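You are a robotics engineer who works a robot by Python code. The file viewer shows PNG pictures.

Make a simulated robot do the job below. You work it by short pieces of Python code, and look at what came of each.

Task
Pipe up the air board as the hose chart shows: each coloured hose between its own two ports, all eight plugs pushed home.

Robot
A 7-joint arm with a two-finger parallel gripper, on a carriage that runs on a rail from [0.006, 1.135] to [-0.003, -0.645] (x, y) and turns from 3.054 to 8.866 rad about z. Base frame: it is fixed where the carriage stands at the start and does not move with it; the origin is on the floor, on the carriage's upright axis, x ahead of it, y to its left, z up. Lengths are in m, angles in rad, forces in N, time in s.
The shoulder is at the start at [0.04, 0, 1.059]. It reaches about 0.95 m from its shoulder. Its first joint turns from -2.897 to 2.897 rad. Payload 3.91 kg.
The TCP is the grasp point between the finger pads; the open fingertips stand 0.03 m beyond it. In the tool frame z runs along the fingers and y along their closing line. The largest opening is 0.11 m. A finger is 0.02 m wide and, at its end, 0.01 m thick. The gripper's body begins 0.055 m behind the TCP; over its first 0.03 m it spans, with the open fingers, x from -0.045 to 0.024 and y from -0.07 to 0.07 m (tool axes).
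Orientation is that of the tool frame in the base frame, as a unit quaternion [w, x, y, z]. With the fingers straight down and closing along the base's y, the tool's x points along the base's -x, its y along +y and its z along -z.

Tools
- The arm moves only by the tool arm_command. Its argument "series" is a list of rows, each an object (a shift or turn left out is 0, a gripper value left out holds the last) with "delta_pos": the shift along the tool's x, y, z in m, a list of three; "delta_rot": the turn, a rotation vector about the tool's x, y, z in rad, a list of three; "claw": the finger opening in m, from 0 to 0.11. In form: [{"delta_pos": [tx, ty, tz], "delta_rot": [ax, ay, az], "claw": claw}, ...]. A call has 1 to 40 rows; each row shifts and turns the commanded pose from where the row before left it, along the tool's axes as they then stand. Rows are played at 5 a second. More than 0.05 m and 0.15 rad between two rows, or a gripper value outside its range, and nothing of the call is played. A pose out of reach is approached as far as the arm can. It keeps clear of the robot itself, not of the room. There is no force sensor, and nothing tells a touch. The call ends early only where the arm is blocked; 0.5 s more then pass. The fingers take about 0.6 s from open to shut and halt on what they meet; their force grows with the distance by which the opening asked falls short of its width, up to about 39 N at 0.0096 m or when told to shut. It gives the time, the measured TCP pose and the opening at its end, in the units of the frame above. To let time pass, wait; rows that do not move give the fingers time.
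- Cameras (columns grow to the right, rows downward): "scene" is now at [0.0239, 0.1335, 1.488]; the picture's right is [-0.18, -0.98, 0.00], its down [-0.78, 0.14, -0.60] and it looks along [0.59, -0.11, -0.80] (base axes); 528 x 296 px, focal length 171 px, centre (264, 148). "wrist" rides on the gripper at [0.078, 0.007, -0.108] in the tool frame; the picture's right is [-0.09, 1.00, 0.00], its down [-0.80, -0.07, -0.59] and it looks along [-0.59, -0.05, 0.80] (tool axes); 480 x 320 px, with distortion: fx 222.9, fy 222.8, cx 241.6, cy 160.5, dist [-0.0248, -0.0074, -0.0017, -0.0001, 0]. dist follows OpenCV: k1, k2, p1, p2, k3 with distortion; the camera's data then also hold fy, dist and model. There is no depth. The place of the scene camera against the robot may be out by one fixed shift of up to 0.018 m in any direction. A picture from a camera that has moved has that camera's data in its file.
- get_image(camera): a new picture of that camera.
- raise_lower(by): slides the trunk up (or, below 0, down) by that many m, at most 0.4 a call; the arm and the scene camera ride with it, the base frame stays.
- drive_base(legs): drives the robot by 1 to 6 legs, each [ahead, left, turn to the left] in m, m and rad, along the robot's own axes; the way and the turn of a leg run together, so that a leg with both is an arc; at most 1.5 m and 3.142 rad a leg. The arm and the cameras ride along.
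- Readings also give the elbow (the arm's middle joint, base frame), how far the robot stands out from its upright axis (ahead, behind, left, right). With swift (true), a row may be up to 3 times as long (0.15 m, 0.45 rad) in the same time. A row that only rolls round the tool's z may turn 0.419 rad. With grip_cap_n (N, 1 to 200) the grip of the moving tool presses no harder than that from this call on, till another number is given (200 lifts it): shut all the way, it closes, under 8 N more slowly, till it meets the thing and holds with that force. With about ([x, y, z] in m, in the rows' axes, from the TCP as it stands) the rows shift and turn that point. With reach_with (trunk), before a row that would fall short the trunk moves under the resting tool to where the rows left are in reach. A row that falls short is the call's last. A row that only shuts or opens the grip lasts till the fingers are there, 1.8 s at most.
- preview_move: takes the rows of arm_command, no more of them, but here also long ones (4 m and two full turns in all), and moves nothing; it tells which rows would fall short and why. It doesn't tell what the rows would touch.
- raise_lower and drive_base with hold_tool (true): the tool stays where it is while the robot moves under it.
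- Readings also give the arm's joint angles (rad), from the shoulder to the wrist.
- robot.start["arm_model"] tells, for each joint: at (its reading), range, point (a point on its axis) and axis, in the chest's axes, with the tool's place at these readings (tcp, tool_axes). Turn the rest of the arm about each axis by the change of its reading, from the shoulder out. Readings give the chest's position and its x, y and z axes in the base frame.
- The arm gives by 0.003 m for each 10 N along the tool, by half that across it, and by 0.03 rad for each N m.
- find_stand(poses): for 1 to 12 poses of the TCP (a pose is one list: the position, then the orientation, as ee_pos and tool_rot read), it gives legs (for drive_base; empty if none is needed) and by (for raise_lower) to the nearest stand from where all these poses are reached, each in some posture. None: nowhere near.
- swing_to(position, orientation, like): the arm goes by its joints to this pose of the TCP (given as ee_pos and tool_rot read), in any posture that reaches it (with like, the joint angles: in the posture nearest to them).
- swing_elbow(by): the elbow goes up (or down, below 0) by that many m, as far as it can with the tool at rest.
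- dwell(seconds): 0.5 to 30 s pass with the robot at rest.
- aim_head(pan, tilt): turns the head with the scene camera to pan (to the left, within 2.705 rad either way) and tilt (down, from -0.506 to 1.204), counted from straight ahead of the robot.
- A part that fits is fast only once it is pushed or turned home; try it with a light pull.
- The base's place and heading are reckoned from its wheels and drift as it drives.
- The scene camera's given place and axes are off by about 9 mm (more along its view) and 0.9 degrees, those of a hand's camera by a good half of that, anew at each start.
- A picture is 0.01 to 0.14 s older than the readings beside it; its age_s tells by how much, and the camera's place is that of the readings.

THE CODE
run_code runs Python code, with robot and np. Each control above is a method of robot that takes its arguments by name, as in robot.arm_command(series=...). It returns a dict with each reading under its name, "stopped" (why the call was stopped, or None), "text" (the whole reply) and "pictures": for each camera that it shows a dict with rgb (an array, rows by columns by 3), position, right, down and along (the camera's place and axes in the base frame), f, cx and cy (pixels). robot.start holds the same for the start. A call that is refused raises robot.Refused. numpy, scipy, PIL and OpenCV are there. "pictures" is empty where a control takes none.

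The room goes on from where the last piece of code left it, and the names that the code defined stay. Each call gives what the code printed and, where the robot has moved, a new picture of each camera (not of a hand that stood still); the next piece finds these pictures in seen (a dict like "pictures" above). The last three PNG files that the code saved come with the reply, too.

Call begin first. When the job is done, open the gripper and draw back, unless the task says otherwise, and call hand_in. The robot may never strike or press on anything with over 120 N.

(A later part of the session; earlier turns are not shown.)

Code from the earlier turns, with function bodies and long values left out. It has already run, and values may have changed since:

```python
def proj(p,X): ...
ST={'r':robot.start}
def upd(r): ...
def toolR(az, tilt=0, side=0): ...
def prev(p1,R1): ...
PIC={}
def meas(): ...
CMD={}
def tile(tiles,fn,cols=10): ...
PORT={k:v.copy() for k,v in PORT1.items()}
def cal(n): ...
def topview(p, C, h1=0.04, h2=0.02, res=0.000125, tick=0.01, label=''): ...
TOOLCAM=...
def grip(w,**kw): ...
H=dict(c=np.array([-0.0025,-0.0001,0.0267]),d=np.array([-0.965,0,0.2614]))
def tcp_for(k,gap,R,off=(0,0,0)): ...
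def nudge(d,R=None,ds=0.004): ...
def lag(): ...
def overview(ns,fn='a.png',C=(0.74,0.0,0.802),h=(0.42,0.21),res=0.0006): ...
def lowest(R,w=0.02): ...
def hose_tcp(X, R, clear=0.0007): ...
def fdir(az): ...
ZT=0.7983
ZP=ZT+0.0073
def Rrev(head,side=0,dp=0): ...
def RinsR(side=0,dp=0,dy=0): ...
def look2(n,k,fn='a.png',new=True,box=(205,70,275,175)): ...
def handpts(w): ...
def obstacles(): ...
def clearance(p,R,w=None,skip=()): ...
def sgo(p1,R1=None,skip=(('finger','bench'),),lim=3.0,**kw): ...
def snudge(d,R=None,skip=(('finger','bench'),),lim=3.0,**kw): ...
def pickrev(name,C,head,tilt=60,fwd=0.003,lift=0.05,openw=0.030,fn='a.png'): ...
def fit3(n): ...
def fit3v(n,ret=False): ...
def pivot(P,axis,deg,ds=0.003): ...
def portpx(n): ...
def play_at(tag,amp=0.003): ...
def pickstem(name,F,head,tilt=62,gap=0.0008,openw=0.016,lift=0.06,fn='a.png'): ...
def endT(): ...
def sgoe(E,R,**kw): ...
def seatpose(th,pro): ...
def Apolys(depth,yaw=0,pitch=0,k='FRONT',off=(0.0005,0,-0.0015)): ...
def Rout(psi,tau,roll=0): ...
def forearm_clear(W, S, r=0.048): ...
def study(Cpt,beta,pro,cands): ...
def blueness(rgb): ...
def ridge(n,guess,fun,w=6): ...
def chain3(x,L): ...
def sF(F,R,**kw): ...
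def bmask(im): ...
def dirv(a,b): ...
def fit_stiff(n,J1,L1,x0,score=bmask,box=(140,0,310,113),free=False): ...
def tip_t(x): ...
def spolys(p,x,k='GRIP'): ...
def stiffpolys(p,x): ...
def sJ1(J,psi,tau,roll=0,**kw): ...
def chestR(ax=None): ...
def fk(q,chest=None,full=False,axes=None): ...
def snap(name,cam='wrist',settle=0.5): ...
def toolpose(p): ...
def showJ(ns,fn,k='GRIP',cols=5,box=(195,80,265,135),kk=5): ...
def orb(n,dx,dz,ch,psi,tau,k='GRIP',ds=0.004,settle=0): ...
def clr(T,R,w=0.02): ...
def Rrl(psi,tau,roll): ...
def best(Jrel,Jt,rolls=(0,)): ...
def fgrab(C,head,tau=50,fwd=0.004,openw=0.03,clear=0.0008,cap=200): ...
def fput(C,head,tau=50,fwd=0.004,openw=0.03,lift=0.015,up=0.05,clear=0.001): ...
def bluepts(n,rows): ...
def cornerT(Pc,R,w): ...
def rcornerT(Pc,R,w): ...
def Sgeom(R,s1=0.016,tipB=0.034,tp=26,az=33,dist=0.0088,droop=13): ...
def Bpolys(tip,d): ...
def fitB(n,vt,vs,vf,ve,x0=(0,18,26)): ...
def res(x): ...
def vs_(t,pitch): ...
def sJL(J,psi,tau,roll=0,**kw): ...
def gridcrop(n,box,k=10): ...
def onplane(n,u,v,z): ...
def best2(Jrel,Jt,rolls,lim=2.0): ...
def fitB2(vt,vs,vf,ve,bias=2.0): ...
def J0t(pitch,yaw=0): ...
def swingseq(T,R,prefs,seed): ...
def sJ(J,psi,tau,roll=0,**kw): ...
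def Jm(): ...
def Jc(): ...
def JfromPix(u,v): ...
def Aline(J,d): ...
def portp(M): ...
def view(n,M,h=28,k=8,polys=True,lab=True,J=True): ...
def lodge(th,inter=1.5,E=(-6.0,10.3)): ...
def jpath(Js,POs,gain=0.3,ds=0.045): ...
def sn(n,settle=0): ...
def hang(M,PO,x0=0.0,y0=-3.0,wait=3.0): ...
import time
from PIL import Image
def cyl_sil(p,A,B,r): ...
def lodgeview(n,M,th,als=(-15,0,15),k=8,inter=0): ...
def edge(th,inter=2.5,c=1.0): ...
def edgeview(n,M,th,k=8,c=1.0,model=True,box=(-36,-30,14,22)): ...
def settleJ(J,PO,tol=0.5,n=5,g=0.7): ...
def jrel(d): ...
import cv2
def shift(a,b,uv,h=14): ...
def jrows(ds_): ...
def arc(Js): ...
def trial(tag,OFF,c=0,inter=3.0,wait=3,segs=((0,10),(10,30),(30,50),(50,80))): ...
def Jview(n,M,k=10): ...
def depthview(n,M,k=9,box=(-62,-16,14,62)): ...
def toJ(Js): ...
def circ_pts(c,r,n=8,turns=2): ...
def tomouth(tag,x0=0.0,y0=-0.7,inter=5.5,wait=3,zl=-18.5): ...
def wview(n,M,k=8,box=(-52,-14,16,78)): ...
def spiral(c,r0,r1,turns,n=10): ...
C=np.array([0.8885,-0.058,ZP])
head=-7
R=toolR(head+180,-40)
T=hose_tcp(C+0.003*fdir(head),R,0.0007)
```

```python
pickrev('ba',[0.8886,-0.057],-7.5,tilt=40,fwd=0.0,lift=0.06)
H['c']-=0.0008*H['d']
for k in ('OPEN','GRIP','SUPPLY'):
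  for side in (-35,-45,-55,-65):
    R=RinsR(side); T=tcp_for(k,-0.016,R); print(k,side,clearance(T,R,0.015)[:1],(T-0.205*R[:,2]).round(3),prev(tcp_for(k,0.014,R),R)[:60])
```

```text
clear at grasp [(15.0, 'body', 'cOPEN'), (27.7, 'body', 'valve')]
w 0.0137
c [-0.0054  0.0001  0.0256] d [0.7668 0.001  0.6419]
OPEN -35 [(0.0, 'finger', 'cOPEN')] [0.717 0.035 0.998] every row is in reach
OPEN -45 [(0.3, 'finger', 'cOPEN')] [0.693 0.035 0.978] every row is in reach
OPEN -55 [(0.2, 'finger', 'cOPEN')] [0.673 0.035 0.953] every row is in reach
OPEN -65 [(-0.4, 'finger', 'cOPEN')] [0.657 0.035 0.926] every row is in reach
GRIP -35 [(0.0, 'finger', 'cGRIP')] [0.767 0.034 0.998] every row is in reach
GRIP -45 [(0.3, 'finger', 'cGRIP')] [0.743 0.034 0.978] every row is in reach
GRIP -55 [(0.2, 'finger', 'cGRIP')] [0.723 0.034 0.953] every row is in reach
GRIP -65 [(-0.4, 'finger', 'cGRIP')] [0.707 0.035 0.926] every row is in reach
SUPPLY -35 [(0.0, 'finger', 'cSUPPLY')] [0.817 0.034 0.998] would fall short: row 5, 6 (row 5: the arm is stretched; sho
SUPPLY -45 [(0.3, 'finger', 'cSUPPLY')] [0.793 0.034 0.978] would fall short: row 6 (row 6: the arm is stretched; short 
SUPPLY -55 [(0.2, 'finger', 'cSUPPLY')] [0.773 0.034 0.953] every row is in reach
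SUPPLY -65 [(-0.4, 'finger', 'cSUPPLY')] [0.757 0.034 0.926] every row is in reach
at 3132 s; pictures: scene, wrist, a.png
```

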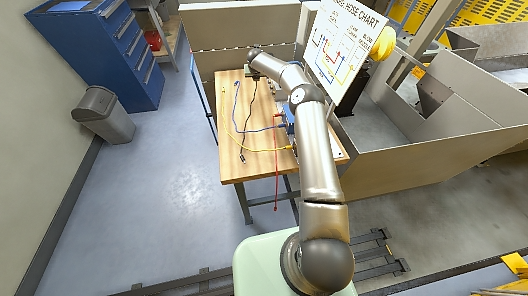

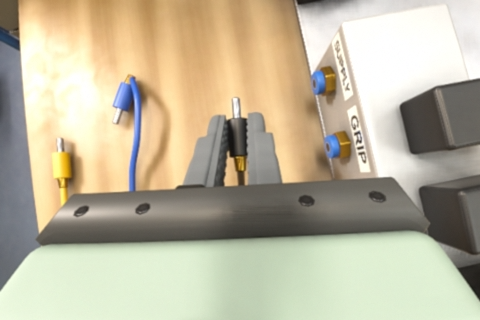

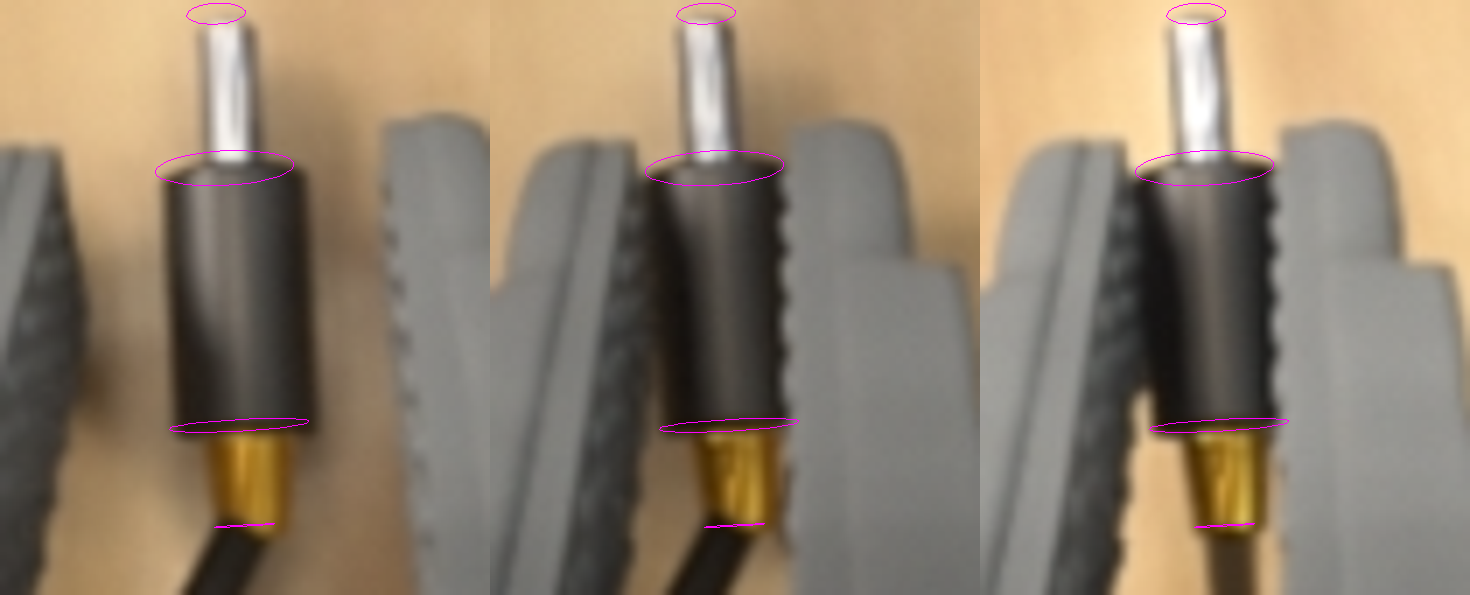

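```python
k='SUPPLY'; R=RinsR(-60)
sgo(tcp_for(k,0.030,R)+[-0.01,0,0.02],R,ds=0.025,da=0.12); sgo(tcp_for(k,0.006,R),R,ds=0.008)
e,s_=look2('bb',k); print(ST['r']['joints'] if 'joints' in ST['r'] else ST['r'].keys())
```

```text
bb tip-port [0.3 6.4 0.4] bore at [ 1.5  0.  -1.7] s 0.78 tip-bore [-1.2  6.4  2.1] axis err deg [-0.1  0.   0.2]
dict_keys(['stopped', 'text', 'time_s', 'ee_pos', 'tool_rot', 'grip_width', 'joint angles', 'elbow', 'trunk travel left (down, up)', 'robot x, y, heading', 'stands out', 'chest position', 'chest axes', 'head pan, tilt', 'pictures'])
at 3138 s; pictures: scene, wrist, a.png
```

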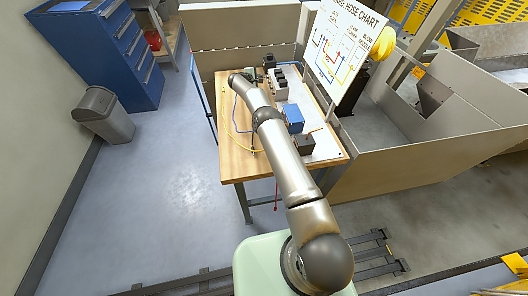

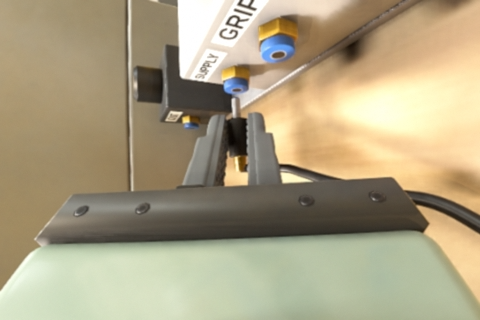

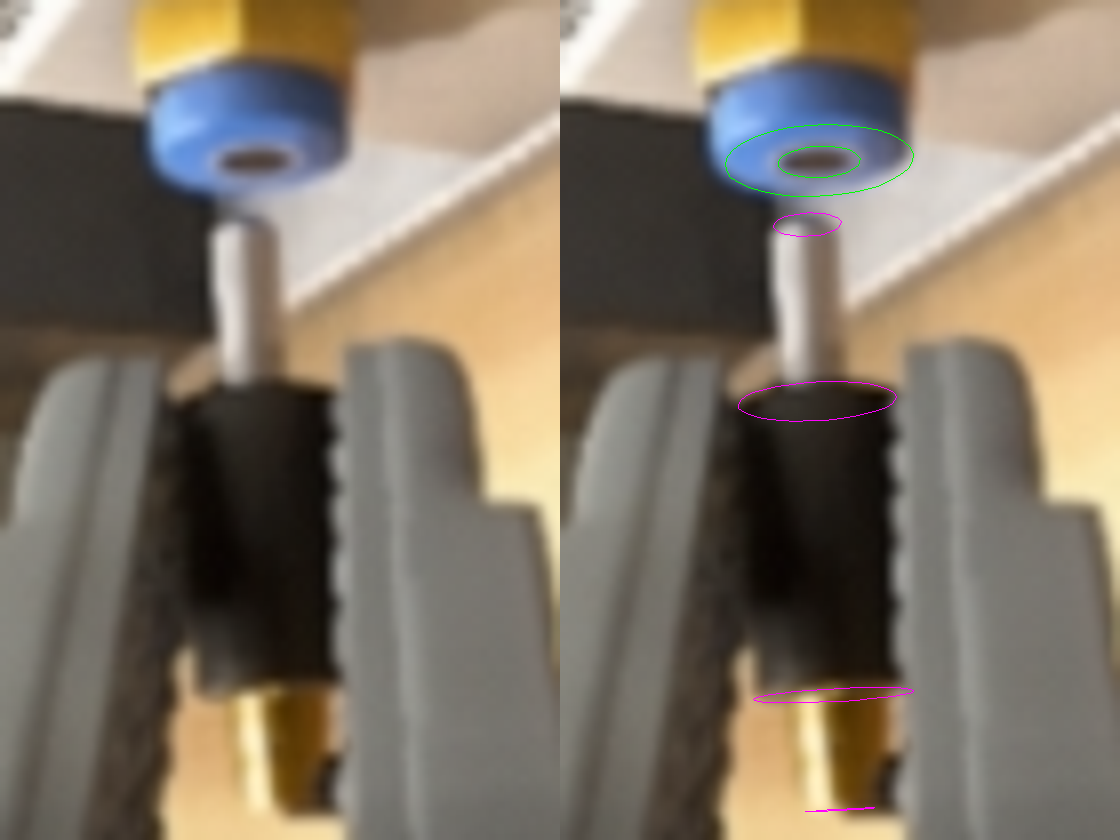

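```python
nudge([0.0006,-0.003,-0.0017]); look2('bc',k,fn=None)
G=PORT[k]+[-0.006,-0.005,0.005]; p0=cal('bc'); uv0=proj(p0,G)[0]
LOG=[]
def logit(tag):
    snap('t'); p=cal('t'); tm,tc,rv=lag(); uv=proj(p,G)[0]
    A=cv2.cvtColor(p0['rgb'],cv2.COLOR_RGB2GRAY).astype(np.float32); B=cv2.cvtColor(p['rgb'],cv2.COLOR_RGB2GRAY).astype(np.float32)
    u,v=int(uv0[0]),int(uv0[1]); T=A[v-14:v+2,u-15:u+15]; W=np.array([[1,0,u-15+uv[0]-uv0[0]],[0,1,v-14+uv[1]-uv0[1]]],np.float32)
    cc,W=cv2.findTransformECC(T,B,W,cv2.MOTION_TRANSLATION,(3,60,1e-5),None,3); sh=W[:,2]-[u-15,v-14]
    row=(-(tc-PORT[k])[1]*1000,-(tm-PORT[k])[1]*1000,sh[0],sh[1],(tm-tc)[0]*1000,(tm-tc)[2]*1000); LOG.append((tag,)+row); print(tag,np.round(row,2))
for i in range(13):
    nudge([0,-0.001,0]); logit('in')
look2('bd',k)
```

```text
bc tip-port [ 0.4  3.2 -1.7] bore at [ 1.1  0.  -2. ] s 0.72 tip-bore [-0.7  3.2  0.3] axis err deg [-0.1  0.   0.2]
in [-2.05 -2.37 -0.23  1.58 -0.4  -0.31]
in [-1.05 -0.74  0.34  2.81 -0.   -0.52]
in [-0.05 -0.74  0.33  2.8  -0.   -0.52]
in [ 0.95  1.02  1.39  6.06 -0.33  0.18]
in [ 1.95  1.1   1.5   6.08 -0.34  0.23]
in [ 2.95  1.37  1.46  6.82 -0.49  0.66]
in [ 3.95  2.04  1.34  6.84 -0.54  0.19]
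in [ 4.95  3.85  1.43 10.27 -1.06  0.56]
in [ 5.95  4.29  1.48 10.88 -1.12  1.01]
in [ 6.95  4.76  1.46 11.46 -0.61  1.42]
in [ 7.95  5.64  1.61 12.59 -0.9   1.04]
in [ 8.95  5.26  1.58 12.81 -0.77  0.41]
in [ 9.95  8.99  1.96 17.47 -0.91  0.25]
bd tip-port [-0.2 -9.  -1.2] bore at [-0.1  0.  -6.3] s 0.86 tip-bore [-0.1 -9.   5. ] axis err deg [0.1 0.  0.1]
at 3151 s; pictures: scene, wrist, a.png
```

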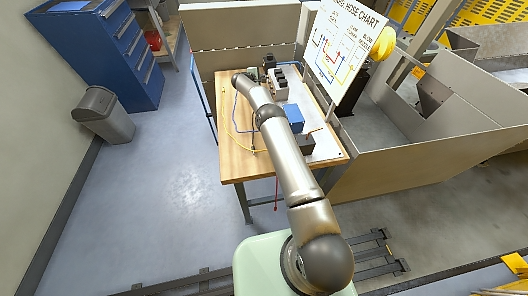

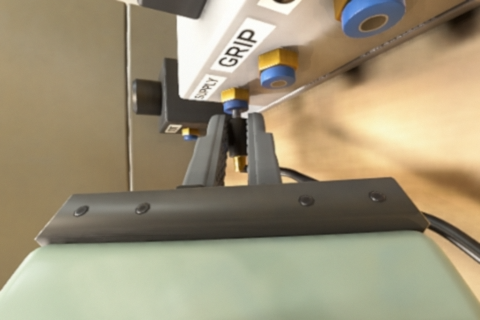

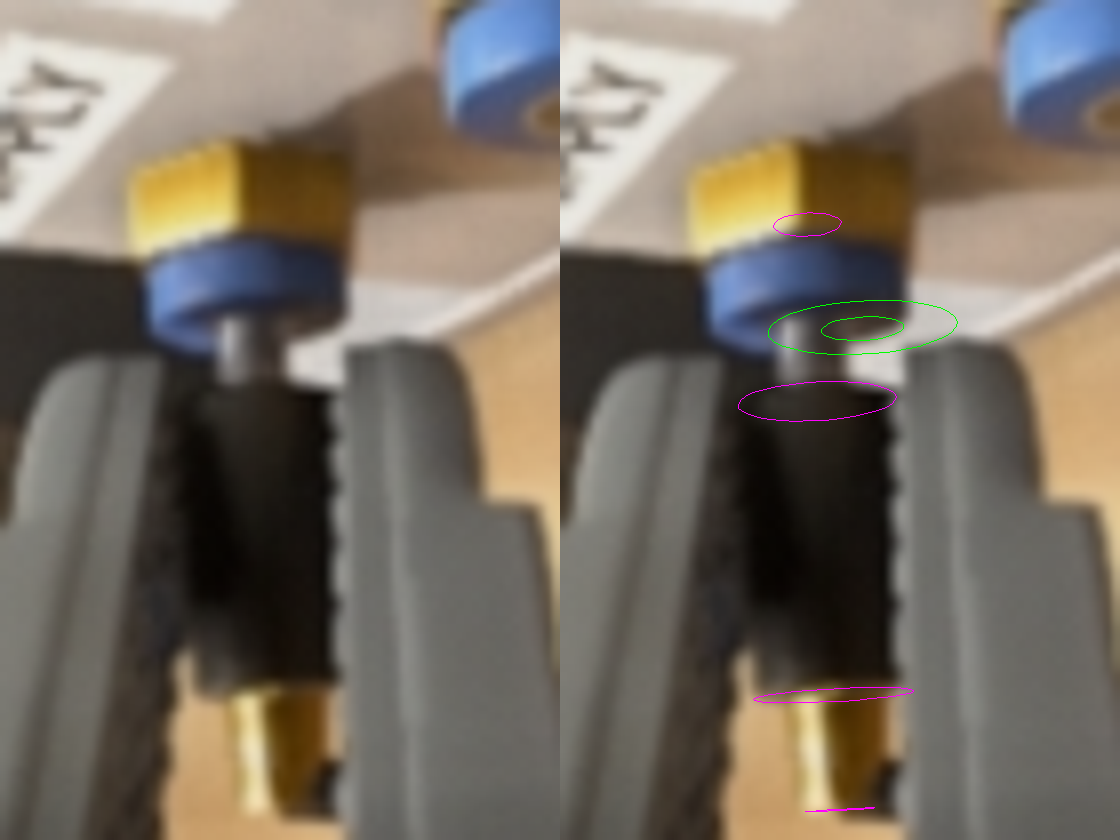

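```python
def logit(tag,pr=True):
    snap('t'); p=cal('t'); tm,tc,rv=lag(); uv=proj(p,G)[0]
    A=cv2.cvtColor(p0['rgb'],cv2.COLOR_RGB2GRAY).astype(np.float32); B=cv2.cvtColor(p['rgb'],cv2.COLOR_RGB2GRAY).astype(np.float32)
    u,v=int(uv0[0]),int(uv0[1]); T=A[v-14:v+2,u-15:u+15]; W=np.array([[1,0,u-15+uv[0]-uv0[0]],[0,1,v-14+uv[1]-uv0[1]]],np.float32)
    cc,W=cv2.findTransformECC(T,B,W,cv2.MOTION_TRANSLATION,(3,60,1e-5),None,3); sh=W[:,2]-[u-15,v-14]
    dc=-(tc-PORT[k])[1]*1000; di=sh[1]/1.43-3.25
    row=(dc,di,dc-di,sh[0],(tm-tc)[0]*1000,(tm-tc)[2]*1000); LOG.append((tag,)+row)
    if pr: print(tag,np.round(row,1))
    return di
for i in range(8):
    nudge([0,0.0015,0]); logit('out')
for i in range(8):
    nudge([0,-0.0015,0]); d_=logit('in')
    if d_>7.5: break
```

```text
out [ 8.4  9.  -0.5  2.  -0.8  1. ]
out [ 6.9  8.7 -1.8  2.  -0.6  1.6]
out [ 5.4  6.4 -1.   1.7 -0.6  0.5]
out [ 3.9  2.8  1.1  1.6 -0.8  0.7]
out [ 2.4  2.6 -0.2  1.8 -0.5  1.7]
out [ 0.9  0.6  0.3  0.4 -0.3 -0.1]
out [-0.6 -0.6  0.1  1.  -0.5  1.2]
out [-2.1 -1.6 -0.5  0.9 -0.8  0.4]
in [-0.6  0.4 -1.   0.8 -0.9  0.8]
in [ 0.9  1.3 -0.3  1.2 -0.1  0.8]
in [ 2.4  2.7 -0.2  1.7 -0.5  0.2]
in [ 3.9  3.   0.9  1.7 -0.5  0.4]
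in [ 5.4  3.9  1.5  1.7 -0.8  0.3]
in [ 6.9  4.9  2.1  1.7 -1.   0.3]
in [ 8.4  7.3  1.1  1.8 -0.5  1.7]
in [ 9.9  8.5  1.5  1.9 -0.9  0.8]
at 3168 s; pictures: scene, wrist
```

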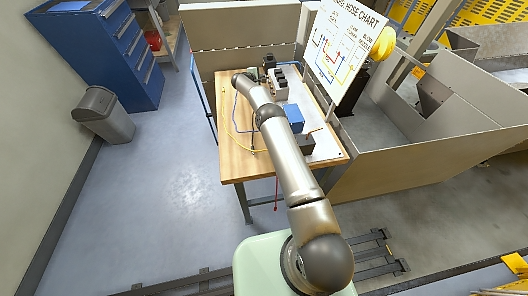

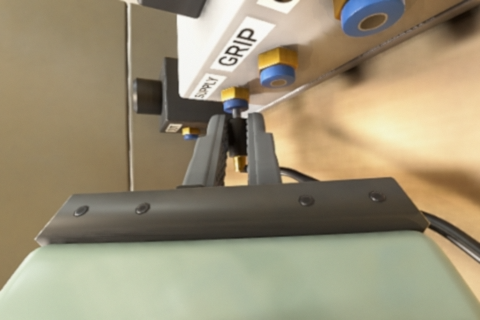

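```python
LOG=[]
for i in range(8):
    nudge([0,0.0052,0]); logit('o',False); nudge([0,-0.0052,0]); logit('i',False)
for t in 'oi': a=np.array([r[1:] for r in LOG if r[0]==t]); print(t,a[:,1].round(1),a.mean(0).round(2),a[:,2].std().round(2))
nudge([0,0.0085,0]); nudge([0,0.0052,0]); LOG=[]
for i in range(6):
    nudge([0,-0.0052,0]); logit('i',False); nudge([0,0.0052,0]); logit('o',False)
for t in 'oi': a=np.array([r[1:] for r in LOG if r[0]==t]); print(t,a[:,1].round(1),a.mean(0).round(2),a[:,2].std().round(2))
```

```text
o [6.7 7.1 8.3 7.8 8.  8.8 7.5 7.4] [ 4.75  7.72 -2.97  1.79 -0.91  0.59] 0.63
i [7.1 8.5 8.7 8.7 8.9 8.8 8.4 8.1] [ 9.95  8.4   1.54  1.87 -0.97  0.49] 0.54
o [-3.8 -4.1 -4.1 -4.2 -4.7 -4.1] [-3.75 -4.16  0.41 -0.1   0.14 -0.14] 0.27
i [0.8 1.3 0.3 0.1 0.2 0.7] [ 1.45  0.59  0.86 -0.01 -0.37 -0.42] 0.41
at 3204 s; pictures: scene, wrist
```

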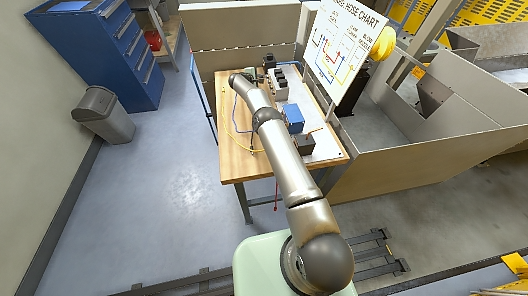

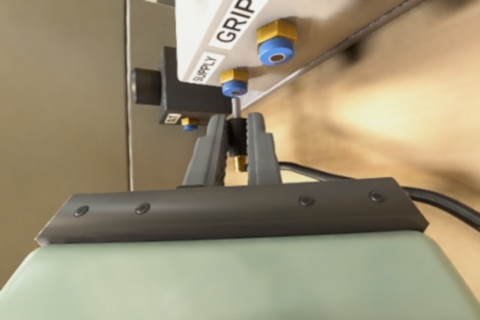

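```python
HP=handpts(0.005); HPall=np.concatenate(list(HP.values())); OB=obstacles(); OBl=[(np.array(lo),np.array(hi)) for n,(lo,hi) in OB.items() if n not in('nozzle','cINLET','pINLET')]
def fastclr(T,R):
    Wp=HPall@R.T+T; m=9
    for lo,hi in OBl:
        if (Wp.min(0)>hi+0.01).any() or (Wp.max(0)<lo-0.01).any(): continue
        q=np.maximum(lo-Wp,Wp-hi); m=min(m,(np.linalg.norm(np.maximum(q,0),axis=1)+np.minimum(q.max(1),0)).min())
    return m*1000
Ob=PORT['OUT']
def best3(Jrel,Jt,roll,lim=3.0,M_=None):
    M_=Ob if M_ is None else M_
    cand=[]
    for psi in np.arange(-12,24,1.):
        for tau in np.arange(-10,20,1.):
            R=Rout(psi,tau,roll); cand.append((-(R@(Jt+[0,0,0.205]))[0],psi,tau))
    for v,psi,tau in sorted(cand):
        R=Rout(psi,tau,roll); T=M_+np.array(Jrel)/1000-R@Jt
        if fastclr(T,R)>=lim: return (int(psi),int(tau),round(float(M_[0]+v)*1000,1))
print(len(HPall)); t0=time.time()
for Jt in ((-41,0,70.5),(-25,0,73),(-6,0,75),(14,0,70)):
    Jt=np.array(Jt)/1000; print(Jt*1000)
    for roll in (-90,-70,-45,0):
        print('  ',roll,[best3(j,Jt,roll) for j in ((0,0,56),(0,33,40),(0,46,-17),(0,34,0))])
print(time.time()-t0)
```

```text
2578
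[-41.    0.   70.5]
   -90 [(-3, 1, 774.6), (-8, 1, 773.3), (-9, 12, 779.3), (-5, 4, 774.5)]
   -70 [(-7, 1, 774.0), (-7, -3, 773.3), (-8, 8, 778.2), (-5, 1, 774.3)]
   -45 [(-5, -2, 774.0), (-5, -6, 773.3), (-5, -1, 774.4), (-2, -6, 774.0)]
   0 [(1, -4, 774.2), (0, -7, 773.4), (8, -5, 776.5), (6, -1, 777.2)]
[-25.   0.  73.]
   -90 [(-3, 7, 775.0), (-5, 0, 772.7), (-5, 12, 778.8), (-2, 4, 773.8)]
   -70 [(0, 1, 774.0), (-5, -1, 772.7), (-5, 10, 778.5), (-2, 3, 774.0)]
   -45 [(-1, -1, 773.3), (-3, -3, 772.7), (-2, 4, 775.3), (2, -2, 774.2)]
   0 [(0, 2, 774.9), (0, -2, 773.1), (8, -2, 775.8), (6, 5, 778.6)]
[-6.  0. 75.]
   -90 [(4, 7, 775.0), (-1, 0, 771.8), (0, 11, 777.0), (5, 4, 774.1)]
   -70 [(1, 7, 774.3), (1, 0, 772.0), (1, 12, 778.5), (5, 6, 775.1)]
   -45 [(5, 3, 773.9), (1, -1, 771.9), (2, 10, 777.1), (8, 2, 775.5)]
   0 [(9, -1, 775.2), (0, 5, 773.4), (8, 3, 775.2), (13, -1, 778.9)]
[14.  0. 70.]
   -90 [(12, 7, 781.9), (7, 0, 777.2), (9, 12, 784.0), (14, 4, 782.3)]
   -70 [(7, 11, 781.4), (9, 4, 778.5), (9, 16, 787.4), (13, 9, 783.5)]
   -45 [(10, 11, 782.4), (7, 4, 777.6), (9, 16, 786.5), (14, 9, 784.4)]
   0 [(9, 7, 780.6), (7, 5, 778.7), (8, 12, 782.6), (13, 5, 783.7)]
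50.322492837905884
at 3204 s; pictures: none, as the robot has not moved
```

```python
def putH(C,head,openw=0.03,up=0.05):
    R=Rrev(head); T=np.array([C[0],C[1],ZP])-R@H['c']; T[2]=max(T[2]+0.0003,ZT+0.0007-lowest(R))
    sgo(T+[0,0,0.04],R,ds=0.025,da=0.12); sgo(T+[0,0,0.004],R,ds=0.01); sgo(T,R,ds=0.003); grip(openw); sgo(T+[0,0,0.012],R,ds=0.006); sgo(T+[0,0,up],R,ds=0.02)
snudge([0,0.03,0],ds=0.01); putH([0.86,-0.03],0)
sgo([0.80,0.02,1.0],Rout(0,60),ds=0.03,claw=0.11); snap('o4')
sgo([0.68,0.02,1.05],Rout(0,80),ds=0.03); snap('o3')
sgo([0.52,0.02,1.05],Rout(0,90),ds=0.03); snap('o2')
sgo([0.42,0.02,1.05],Rout(0,90),ds=0.03); snap('o1')
overview(['o1','o2','o3','o4'])
```

```text
at 3221 s; pictures: scene, wrist, a.png
```

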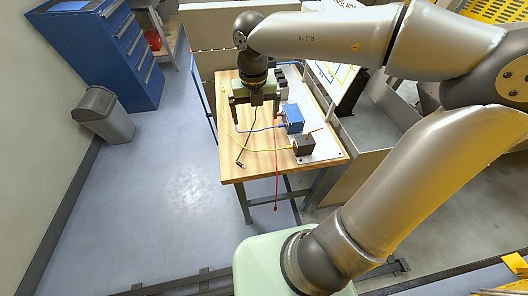

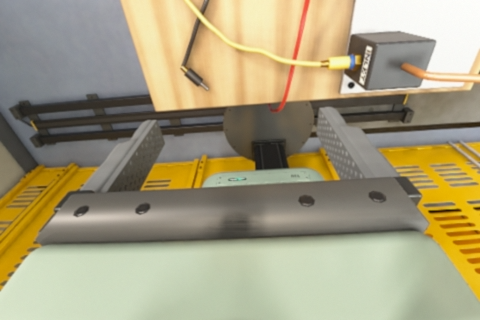

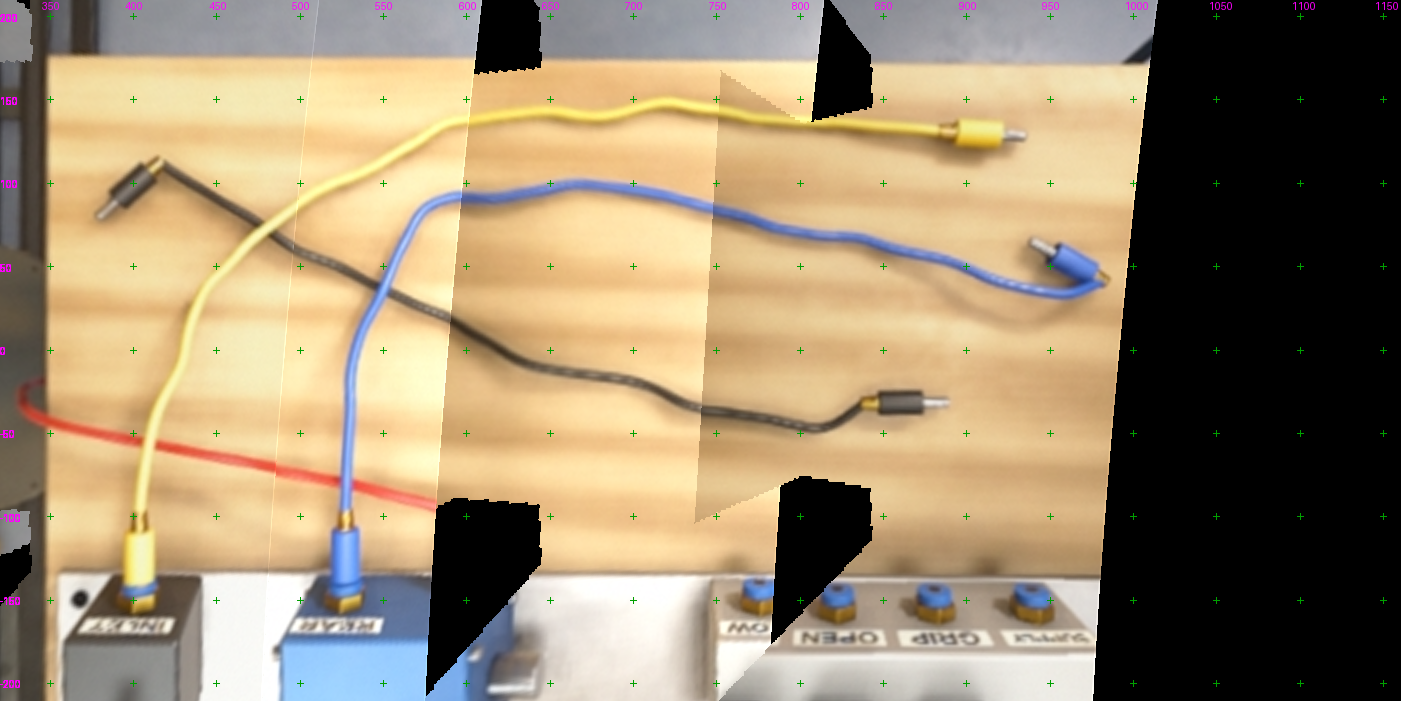

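```python
sgo([0.66,0.03,1.0],Rout(0,65),ds=0.03,claw=0.05); sgo([0.90,0.06,0.90],Rout(10,40),ds=0.03); snap('b1')
topview(cal('b1'),np.array([0.955,0.05,ZP]),0.05,0.04,0.000125,0.01).save('a.png')
t0=time.time()
for Jt in ((32,0,70),(32,0,75),(20,0,76)):
    Jt=np.array(Jt)/1000; print(Jt*1000)
    for roll in (90,70,55):
        print('  ',roll,[best3(j,Jt,roll) for j in ((0,46,-17),(0,34,0))])
print(time.time()-t0)
```

```text
go err mm [ 3.8 -1.2  1.5] deg [ 0.08  0.26 -0.22]
[32.  0. 70.]
   90 [(9, 12, 791.2), (13, 4, 791.7)]
   70 [(7, 18, 792.5), (3, 18, 788.8)]
   55 [None, (2, 14, 781.6)]
[32.  0. 75.]
   90 [(9, 11, 785.4), (13, 4, 786.9)]
   70 [(6, 17, 785.5), (2, 18, 783.4)]
   55 [None, (2, 13, 776.0)]
[20.  0. 76.]
   90 [(13, 11, 787.6), (17, 4, 789.6)]
   70 [(10, 16, 787.2), (7, 16, 784.1)]
   55 [(2, 17, 780.5), (6, 11, 777.0)]
46.11584687232971
at 3226 s; pictures: scene, wrist, a.png
```

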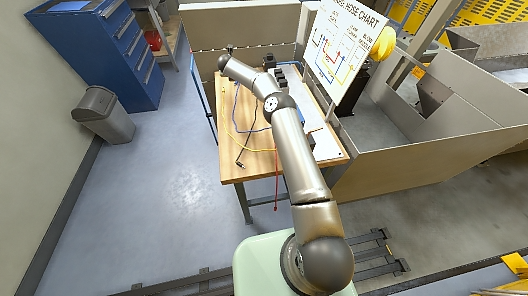

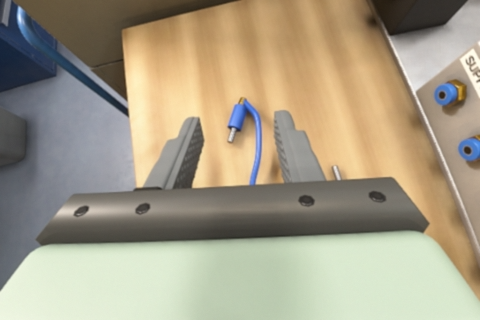

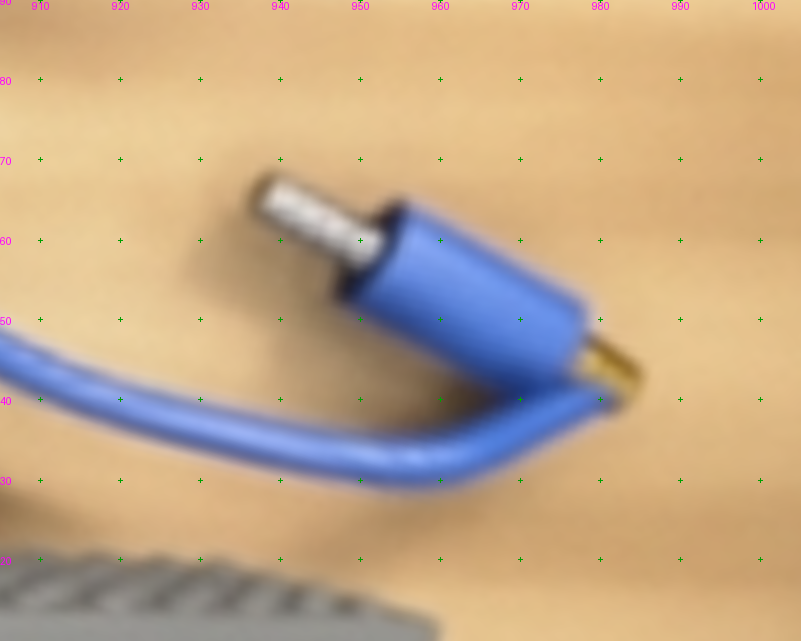

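```python
R=toolR(-12+180,-62); T=hose_tcp(np.array([0.9523,0.0606,ZP])-0.009*fdir(-12),R); print(prev(T,R),(T-0.205*R[:,2]).round(3))
pickstem('bs',[0.9523,0.0606],-12,gap=0.0015,lift=0.04)
for c in (4,10,20,200):
    grip(0.0,grip_cap_n=c); upd(robot.dwell(seconds=0.7)); print(c,ST['r']['grip_width'])
```

```text
every row is in reach [0.745 0.105 0.918]
clear [(9.7, 'body', 'bench'), (37.3, 'wrist', 'bench')]
w 0.0047
c [ 0.0048 -0.0014  0.0452] d [-0.4661 -0.0002 -0.8848]
4 0.0055
10 0.0055
20 0.0047
200 0.0047
at 3237 s; pictures: scene, wrist, a.png
```

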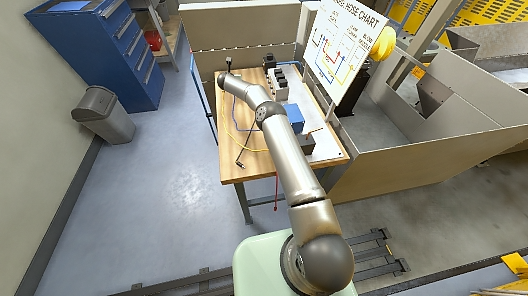

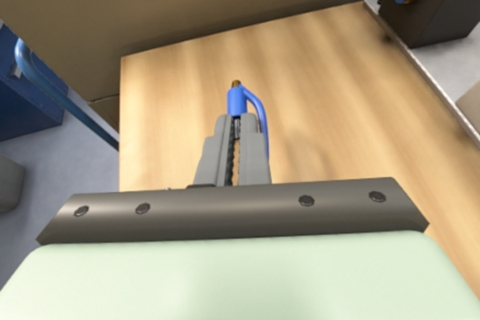

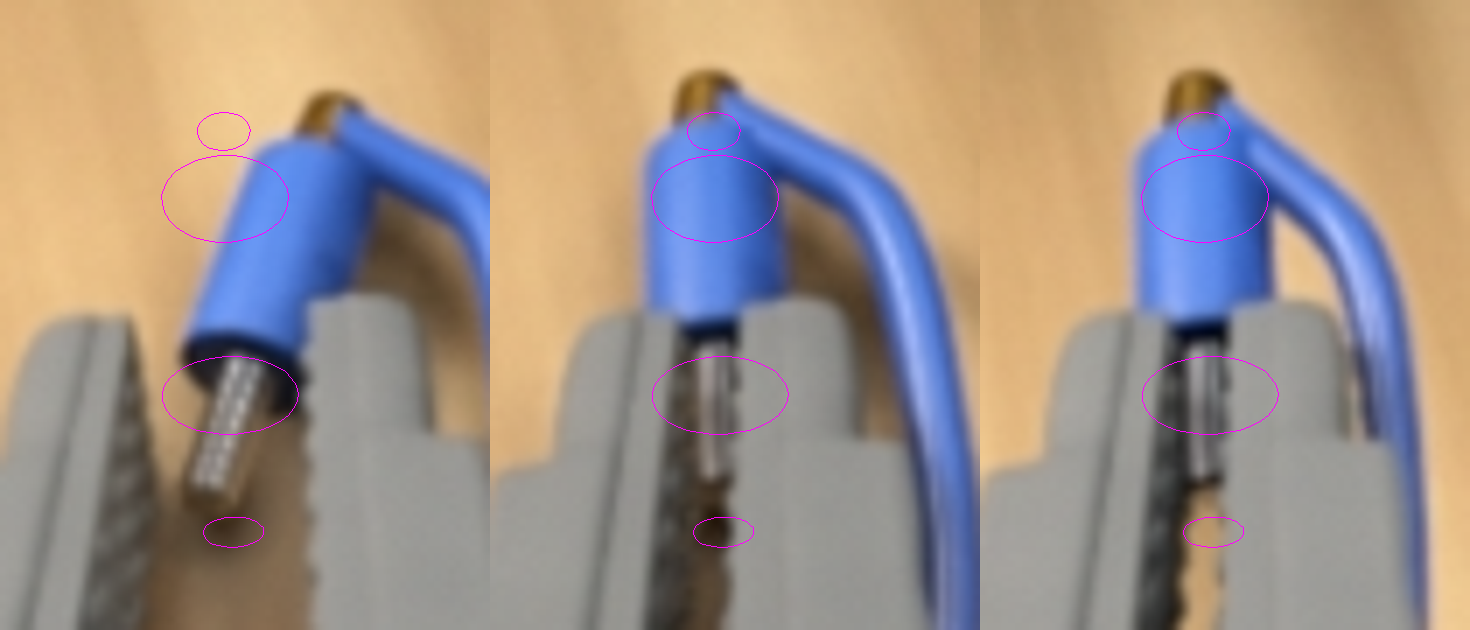

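```python
snap('c0'); Bt,Bd=fitB2(138.6,116,88.3,80.3)
R=Rout(0,43); nn=np.array([Bd[2],0,-Bd[0]]); E=Bt+0.042*Bd-nn*0.00735
T=np.array([0.92,0.06,ZT+0.002])-R@E; print(clearance(T,R)[:2]); sgo(T+[0,0,0.01],R,ds=0.015); sgo(T,R,ds=0.004); snap('c0')
def bshift(a,b,box=(229,78,245,100)):
    A=cv2.cvtColor(PIC[a]['rgb'],cv2.COLOR_RGB2LAB)[...,2].astype(np.float32); B=cv2.cvtColor(PIC[b]['rgb'],cv2.COLOR_RGB2LAB)[...,2].astype(np.float32)
    W=np.array([[1,0,box[0]],[0,1,box[1]]],np.float32); cc,W=cv2.findTransformECC(A[box[1]:box[3],box[0]:box[2]],B,W,cv2.MOTION_TRANSLATION,(3,60,1e-5),None,3); return W[:,2]-box[:2]
for i in range(8):
    snudge([0,0,-0.0015]); snap('c1'); p,Rm=meas(); print(i,'cmd z',round((CMD['p']+CMD['R']@E)[2]*1000-ZT*1000,1),'meas',round((p+Rm@E)[2]*1000-ZT*1000,1),'B px',bshift('c0','c1').round(2))
snudge([0,0,0.02],ds=0.01); snap('c1'); print(bshift('c0','c1').round(2))
tile([gridcrop(n,(215,65,265,150),8) for n in ('c0','c1')],'a.png',2)
```

```text
B tip [-13.6  31.8] pitch 32.5 [-0.64  1.38 -1.74  1.01] sd [1.9 3.5 1.6] shoulder [-5.  -0.5 45.3]
[(20.7, 'finger', 'bench'), (53.1, 'body', 'bench')]
0 cmd z 0.5 meas -0.0 B px [0.01 0.02]
1 cmd z -1.0 meas -1.4 B px [0.04 0.02]
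2 cmd z -2.5 meas -3.4 B px [0.03 0.07]
3 cmd z -4.0 meas -4.8 B px [0.02 0.08]
4 cmd z -5.5 meas -6.4 B px [0.02 0.06]
5 cmd z -7.0 meas -7.5 B px [0.06 0.05]
6 cmd z -8.5 meas -8.9 B px [0.04 0.05]
7 cmd z -10.0 meas -9.7 B px [0.03 0.07]
[0.08 0.02]
at 3249 s; pictures: scene, wrist, a.png
```

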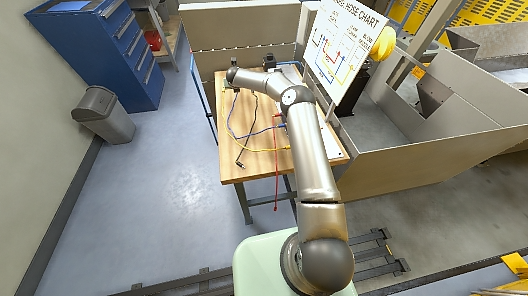

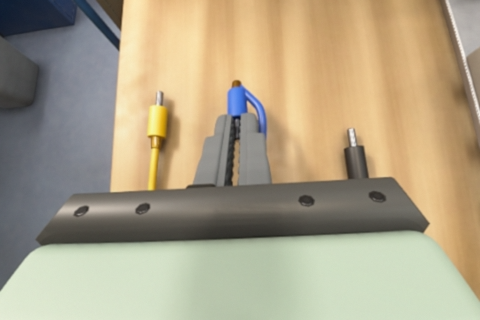

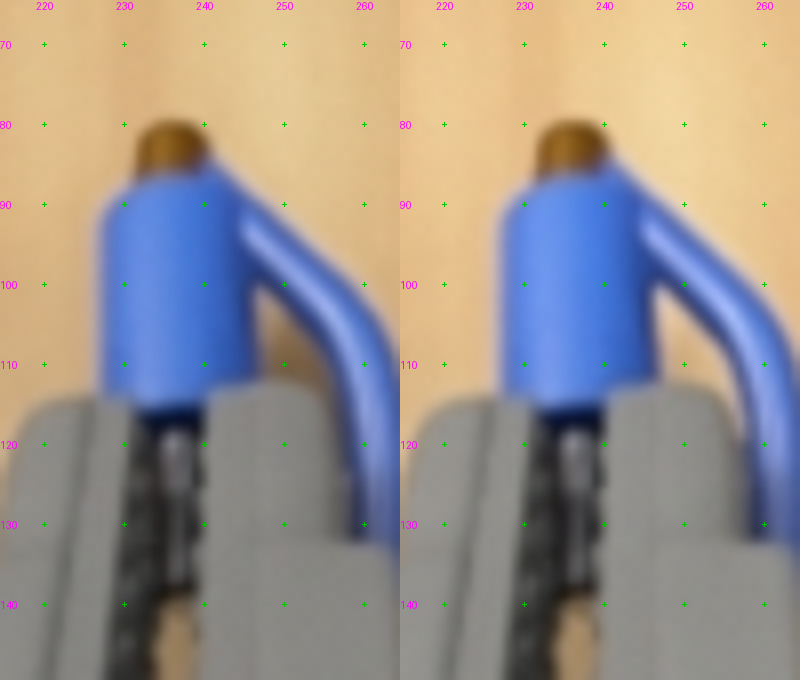

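```python
def Bpix(t,d):
    nn=np.array([d[2],0,-d[0]]); P=[t+nn*0.003,t+d*0.016+nn*0.00735,t+d*0.042+nn*0.00735,t+d*0.0525+nn*0.0032]; return proj(TOOLCAM,np.array(P))[:,1]
Bd=dirv(28,0)
for ov in (6,8,10,12): print(ov,Bpix(np.array([-0.0025,-0.0005,0.03])-ov/1000*Bd,Bd).round(1))
Bt=np.array([-0.0025,-0.0005,0.03])-0.007*Bd
R=Rout(0,43); nn=np.array([Bd[2],0,-Bd[0]]); E=Bt+0.042*Bd-nn*0.00735
T=np.array([0.92,0.06,ZT+0.003])-R@E; print(clearance(T,R)[:2]); sgo(T,R,ds=0.004); snap('c0')
for i in range(8):
    snudge([0,0,-0.0012]); snap('c1'); p,Rm=meas(); print(i,'cmd z',round((CMD['p']+CMD['R']@E)[2]*1000-ZT*1000,1),'meas',round((p+Rm@E)[2]*1000-ZT*1000,1),'B px',bshift('c0','c1').round(2))
snudge([0,0,0.02],ds=0.01); snap('c1'); print(bshift('c0','c1').round(2))
```

```text
6 [135.3 112.5  84.5  78.4]
8 [137.8 114.8  86.5  80.3]
10 [140.3 117.2  88.6  82.2]
12 [142.8 119.5  90.6  84.1]
[(13.7, 'finger', 'bench'), (46.0, 'body', 'bench')]
0 cmd z 1.9 meas 0.4 B px [0.04 0.02]
1 cmd z 0.7 meas 0.4 B px [0.02 0.03]
2 cmd z -0.5 meas -1.0 B px [0.01 0.03]
3 cmd z -1.7 meas -1.3 B px [ 0.08 -0.02]
4 cmd z -2.9 meas -1.6 B px [ 0.08 -0.  ]
5 cmd z -4.1 meas -0.9 B px [ 0.1  -0.02]
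6 cmd z -5.3 meas -1.5 B px [ 0.18 -0.42]
7 cmd z -6.5 meas -2.8 B px [ 0.07 -1.44]
[ 0.12 -1.55]
at 3259 s; pictures: scene, wrist
```

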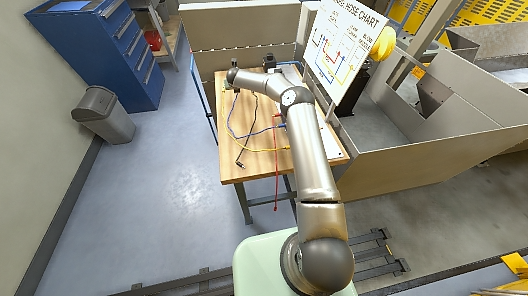

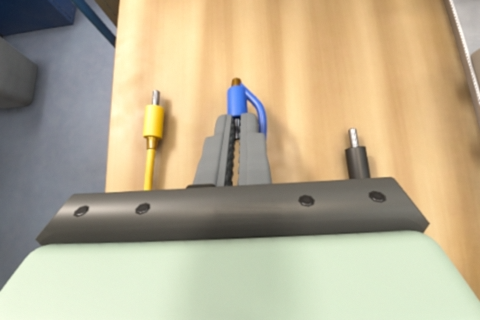

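```python
Bd=dirv(30,0); Bt=np.array([-0.0045,-0.0005,0.0265])-0.004*Bd
def putB(F,head,openw=0.016,over=(0,0)):
    pit=np.degrees(np.arctan2(Bd[0],Bd[2])); R=Rout(-head,pit); T=np.array([F[0],F[1],ZP])-R@(Bt+0.016*Bd); T[2]=max(T[2]+0.0002,ZT+0.0007-lowest(R))
    sgo(T+[over[0],over[1],0.05],R,ds=0.02,da=0.12); sgo(T+[over[0],over[1],0.004],R,ds=0.012); sgo(T+[0,0,0.003],R,ds=0.008); sgo(T,R,ds=0.002); grip(0.009); snap('pb'); grip(openw)
    f=fdir(head); sgo(T-0.02*f+[0,0,0.004],R,ds=0.006); sgo(T-0.03*f+[0,0,0.05],R,ds=0.02)
sgo(CMD['p']+[0,0,0.05],ds=0.02)
putB([0.925,0.03],25,over=(-0.02,-0.04))
sgo([0.86,0.0,0.93],Rout(0,50),ds=0.03,claw=0.06); snap('b1')
topview(cal('b1'),np.array([0.92,0.03,ZP]),0.10,0.10,0.00025,0.02).save('a.png')
```

```text
at 3273 s; pictures: scene, wrist, a.png
```

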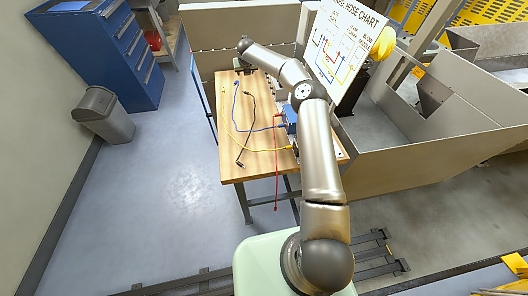

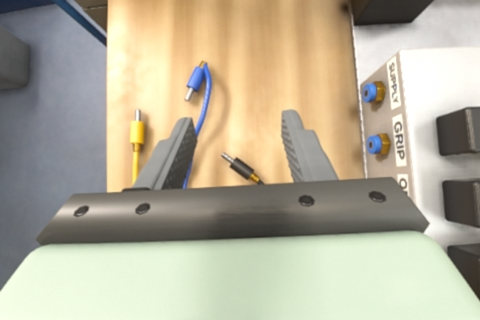

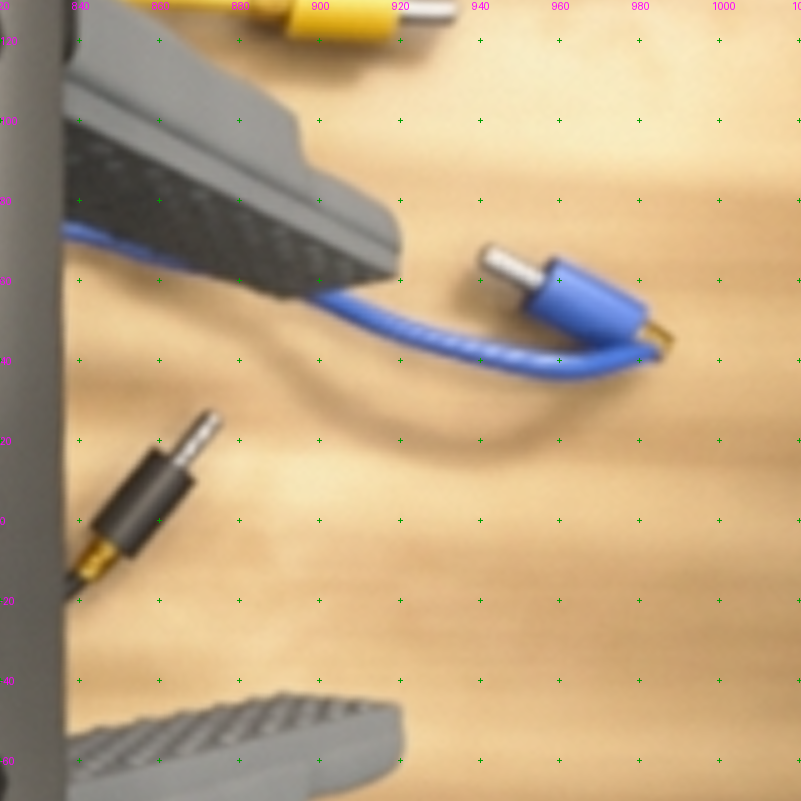

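```python
sgo([0.78,0.02,1.0],Rout(0,60),ds=0.03,claw=0.11); snap('o4')
sgo([0.66,0.02,0.98],Rout(0,75),ds=0.03); snap('o3')
sgo([0.50,0.05,0.98],Rout(0,80),ds=0.03); snap('o2')
sgo([0.46,0.07,0.90],Rout(0,80),ds=0.03); snap('o1')
overview(['o1','o2','o3','o4'])
topview(cal('o1'),np.array([0.45,0.09,0.803]),0.08,0.05,0.0002,0.02).save('b.png')
```

```text
at 3281 s; pictures: scene, wrist, a.png, b.png
```

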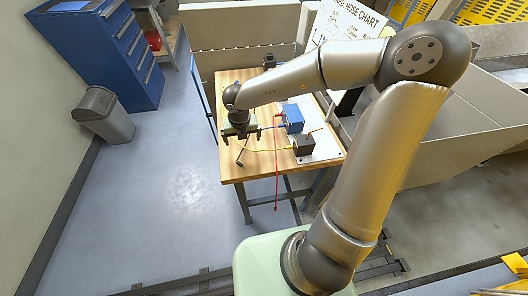

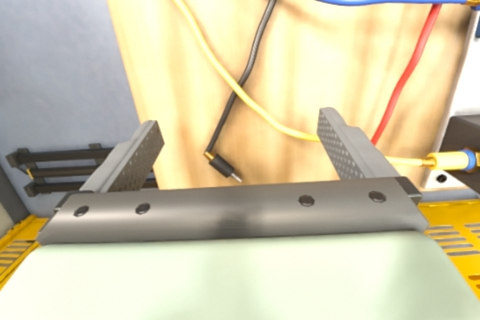

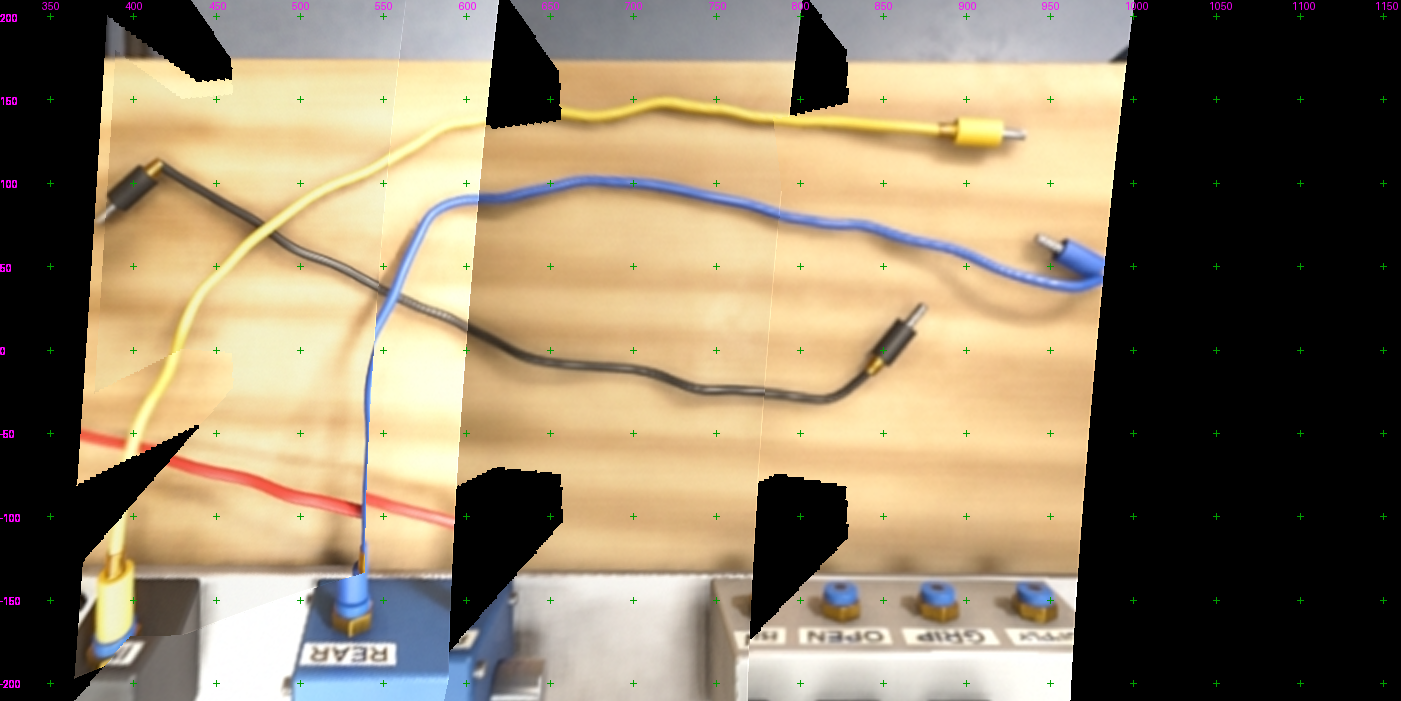

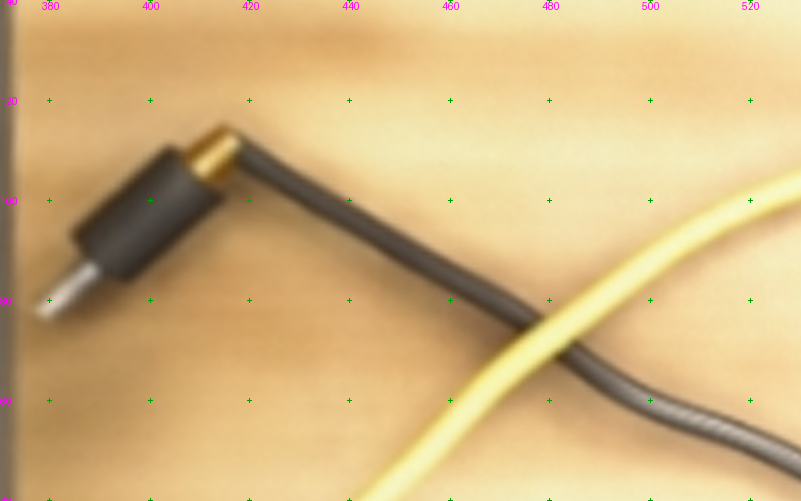

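```python
R=Rout(3,55); X=np.array([0.665,-0.008,ZT+0.003]); T=hose_tcp(X,R,0.0006)
sgo(T+[0,0,0.05],R,ds=0.03,claw=0.03); sgo(T+[0,0,0.006],R,ds=0.012); sgo(T,R,ds=0.003); snap('h1')
for c in (4,10,20,200):
    grip(0.0,grip_cap_n=c); upd(robot.dwell(seconds=0.7)); print(c,ST['r']['grip_width'])
sgo(T+[0.01,0,0.008],R,ds=0.006); sgo(T+[0.10,-0.025,0.012],R,ds=0.012); snap('h2')
```

```text
go err mm [ 4.4 -1.7  2.5] deg [0.08 0.22 0.07]
4 0.0054
10 0.0053
20 0.0051
200 0.0044
at 3296 s; pictures: scene, wrist
```

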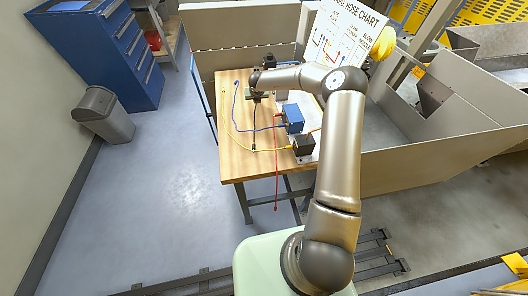

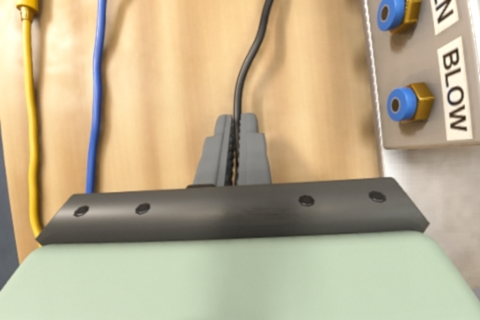

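```python
sgo(T+[0.16,-0.03,0.015],Rout(3,52),ds=0.012); sgo(T+[0.21,-0.03,0.02],Rout(3,48),ds=0.012)
im=robot.get_image(camera='scene'); Image.fromarray(im['pictures']['scene']['rgb']).crop((200,55,330,195)).resize((910,980),Image.BICUBIC).save('a.png')
```

```text
at 3299 s; pictures: scene, wrist, a.png
```

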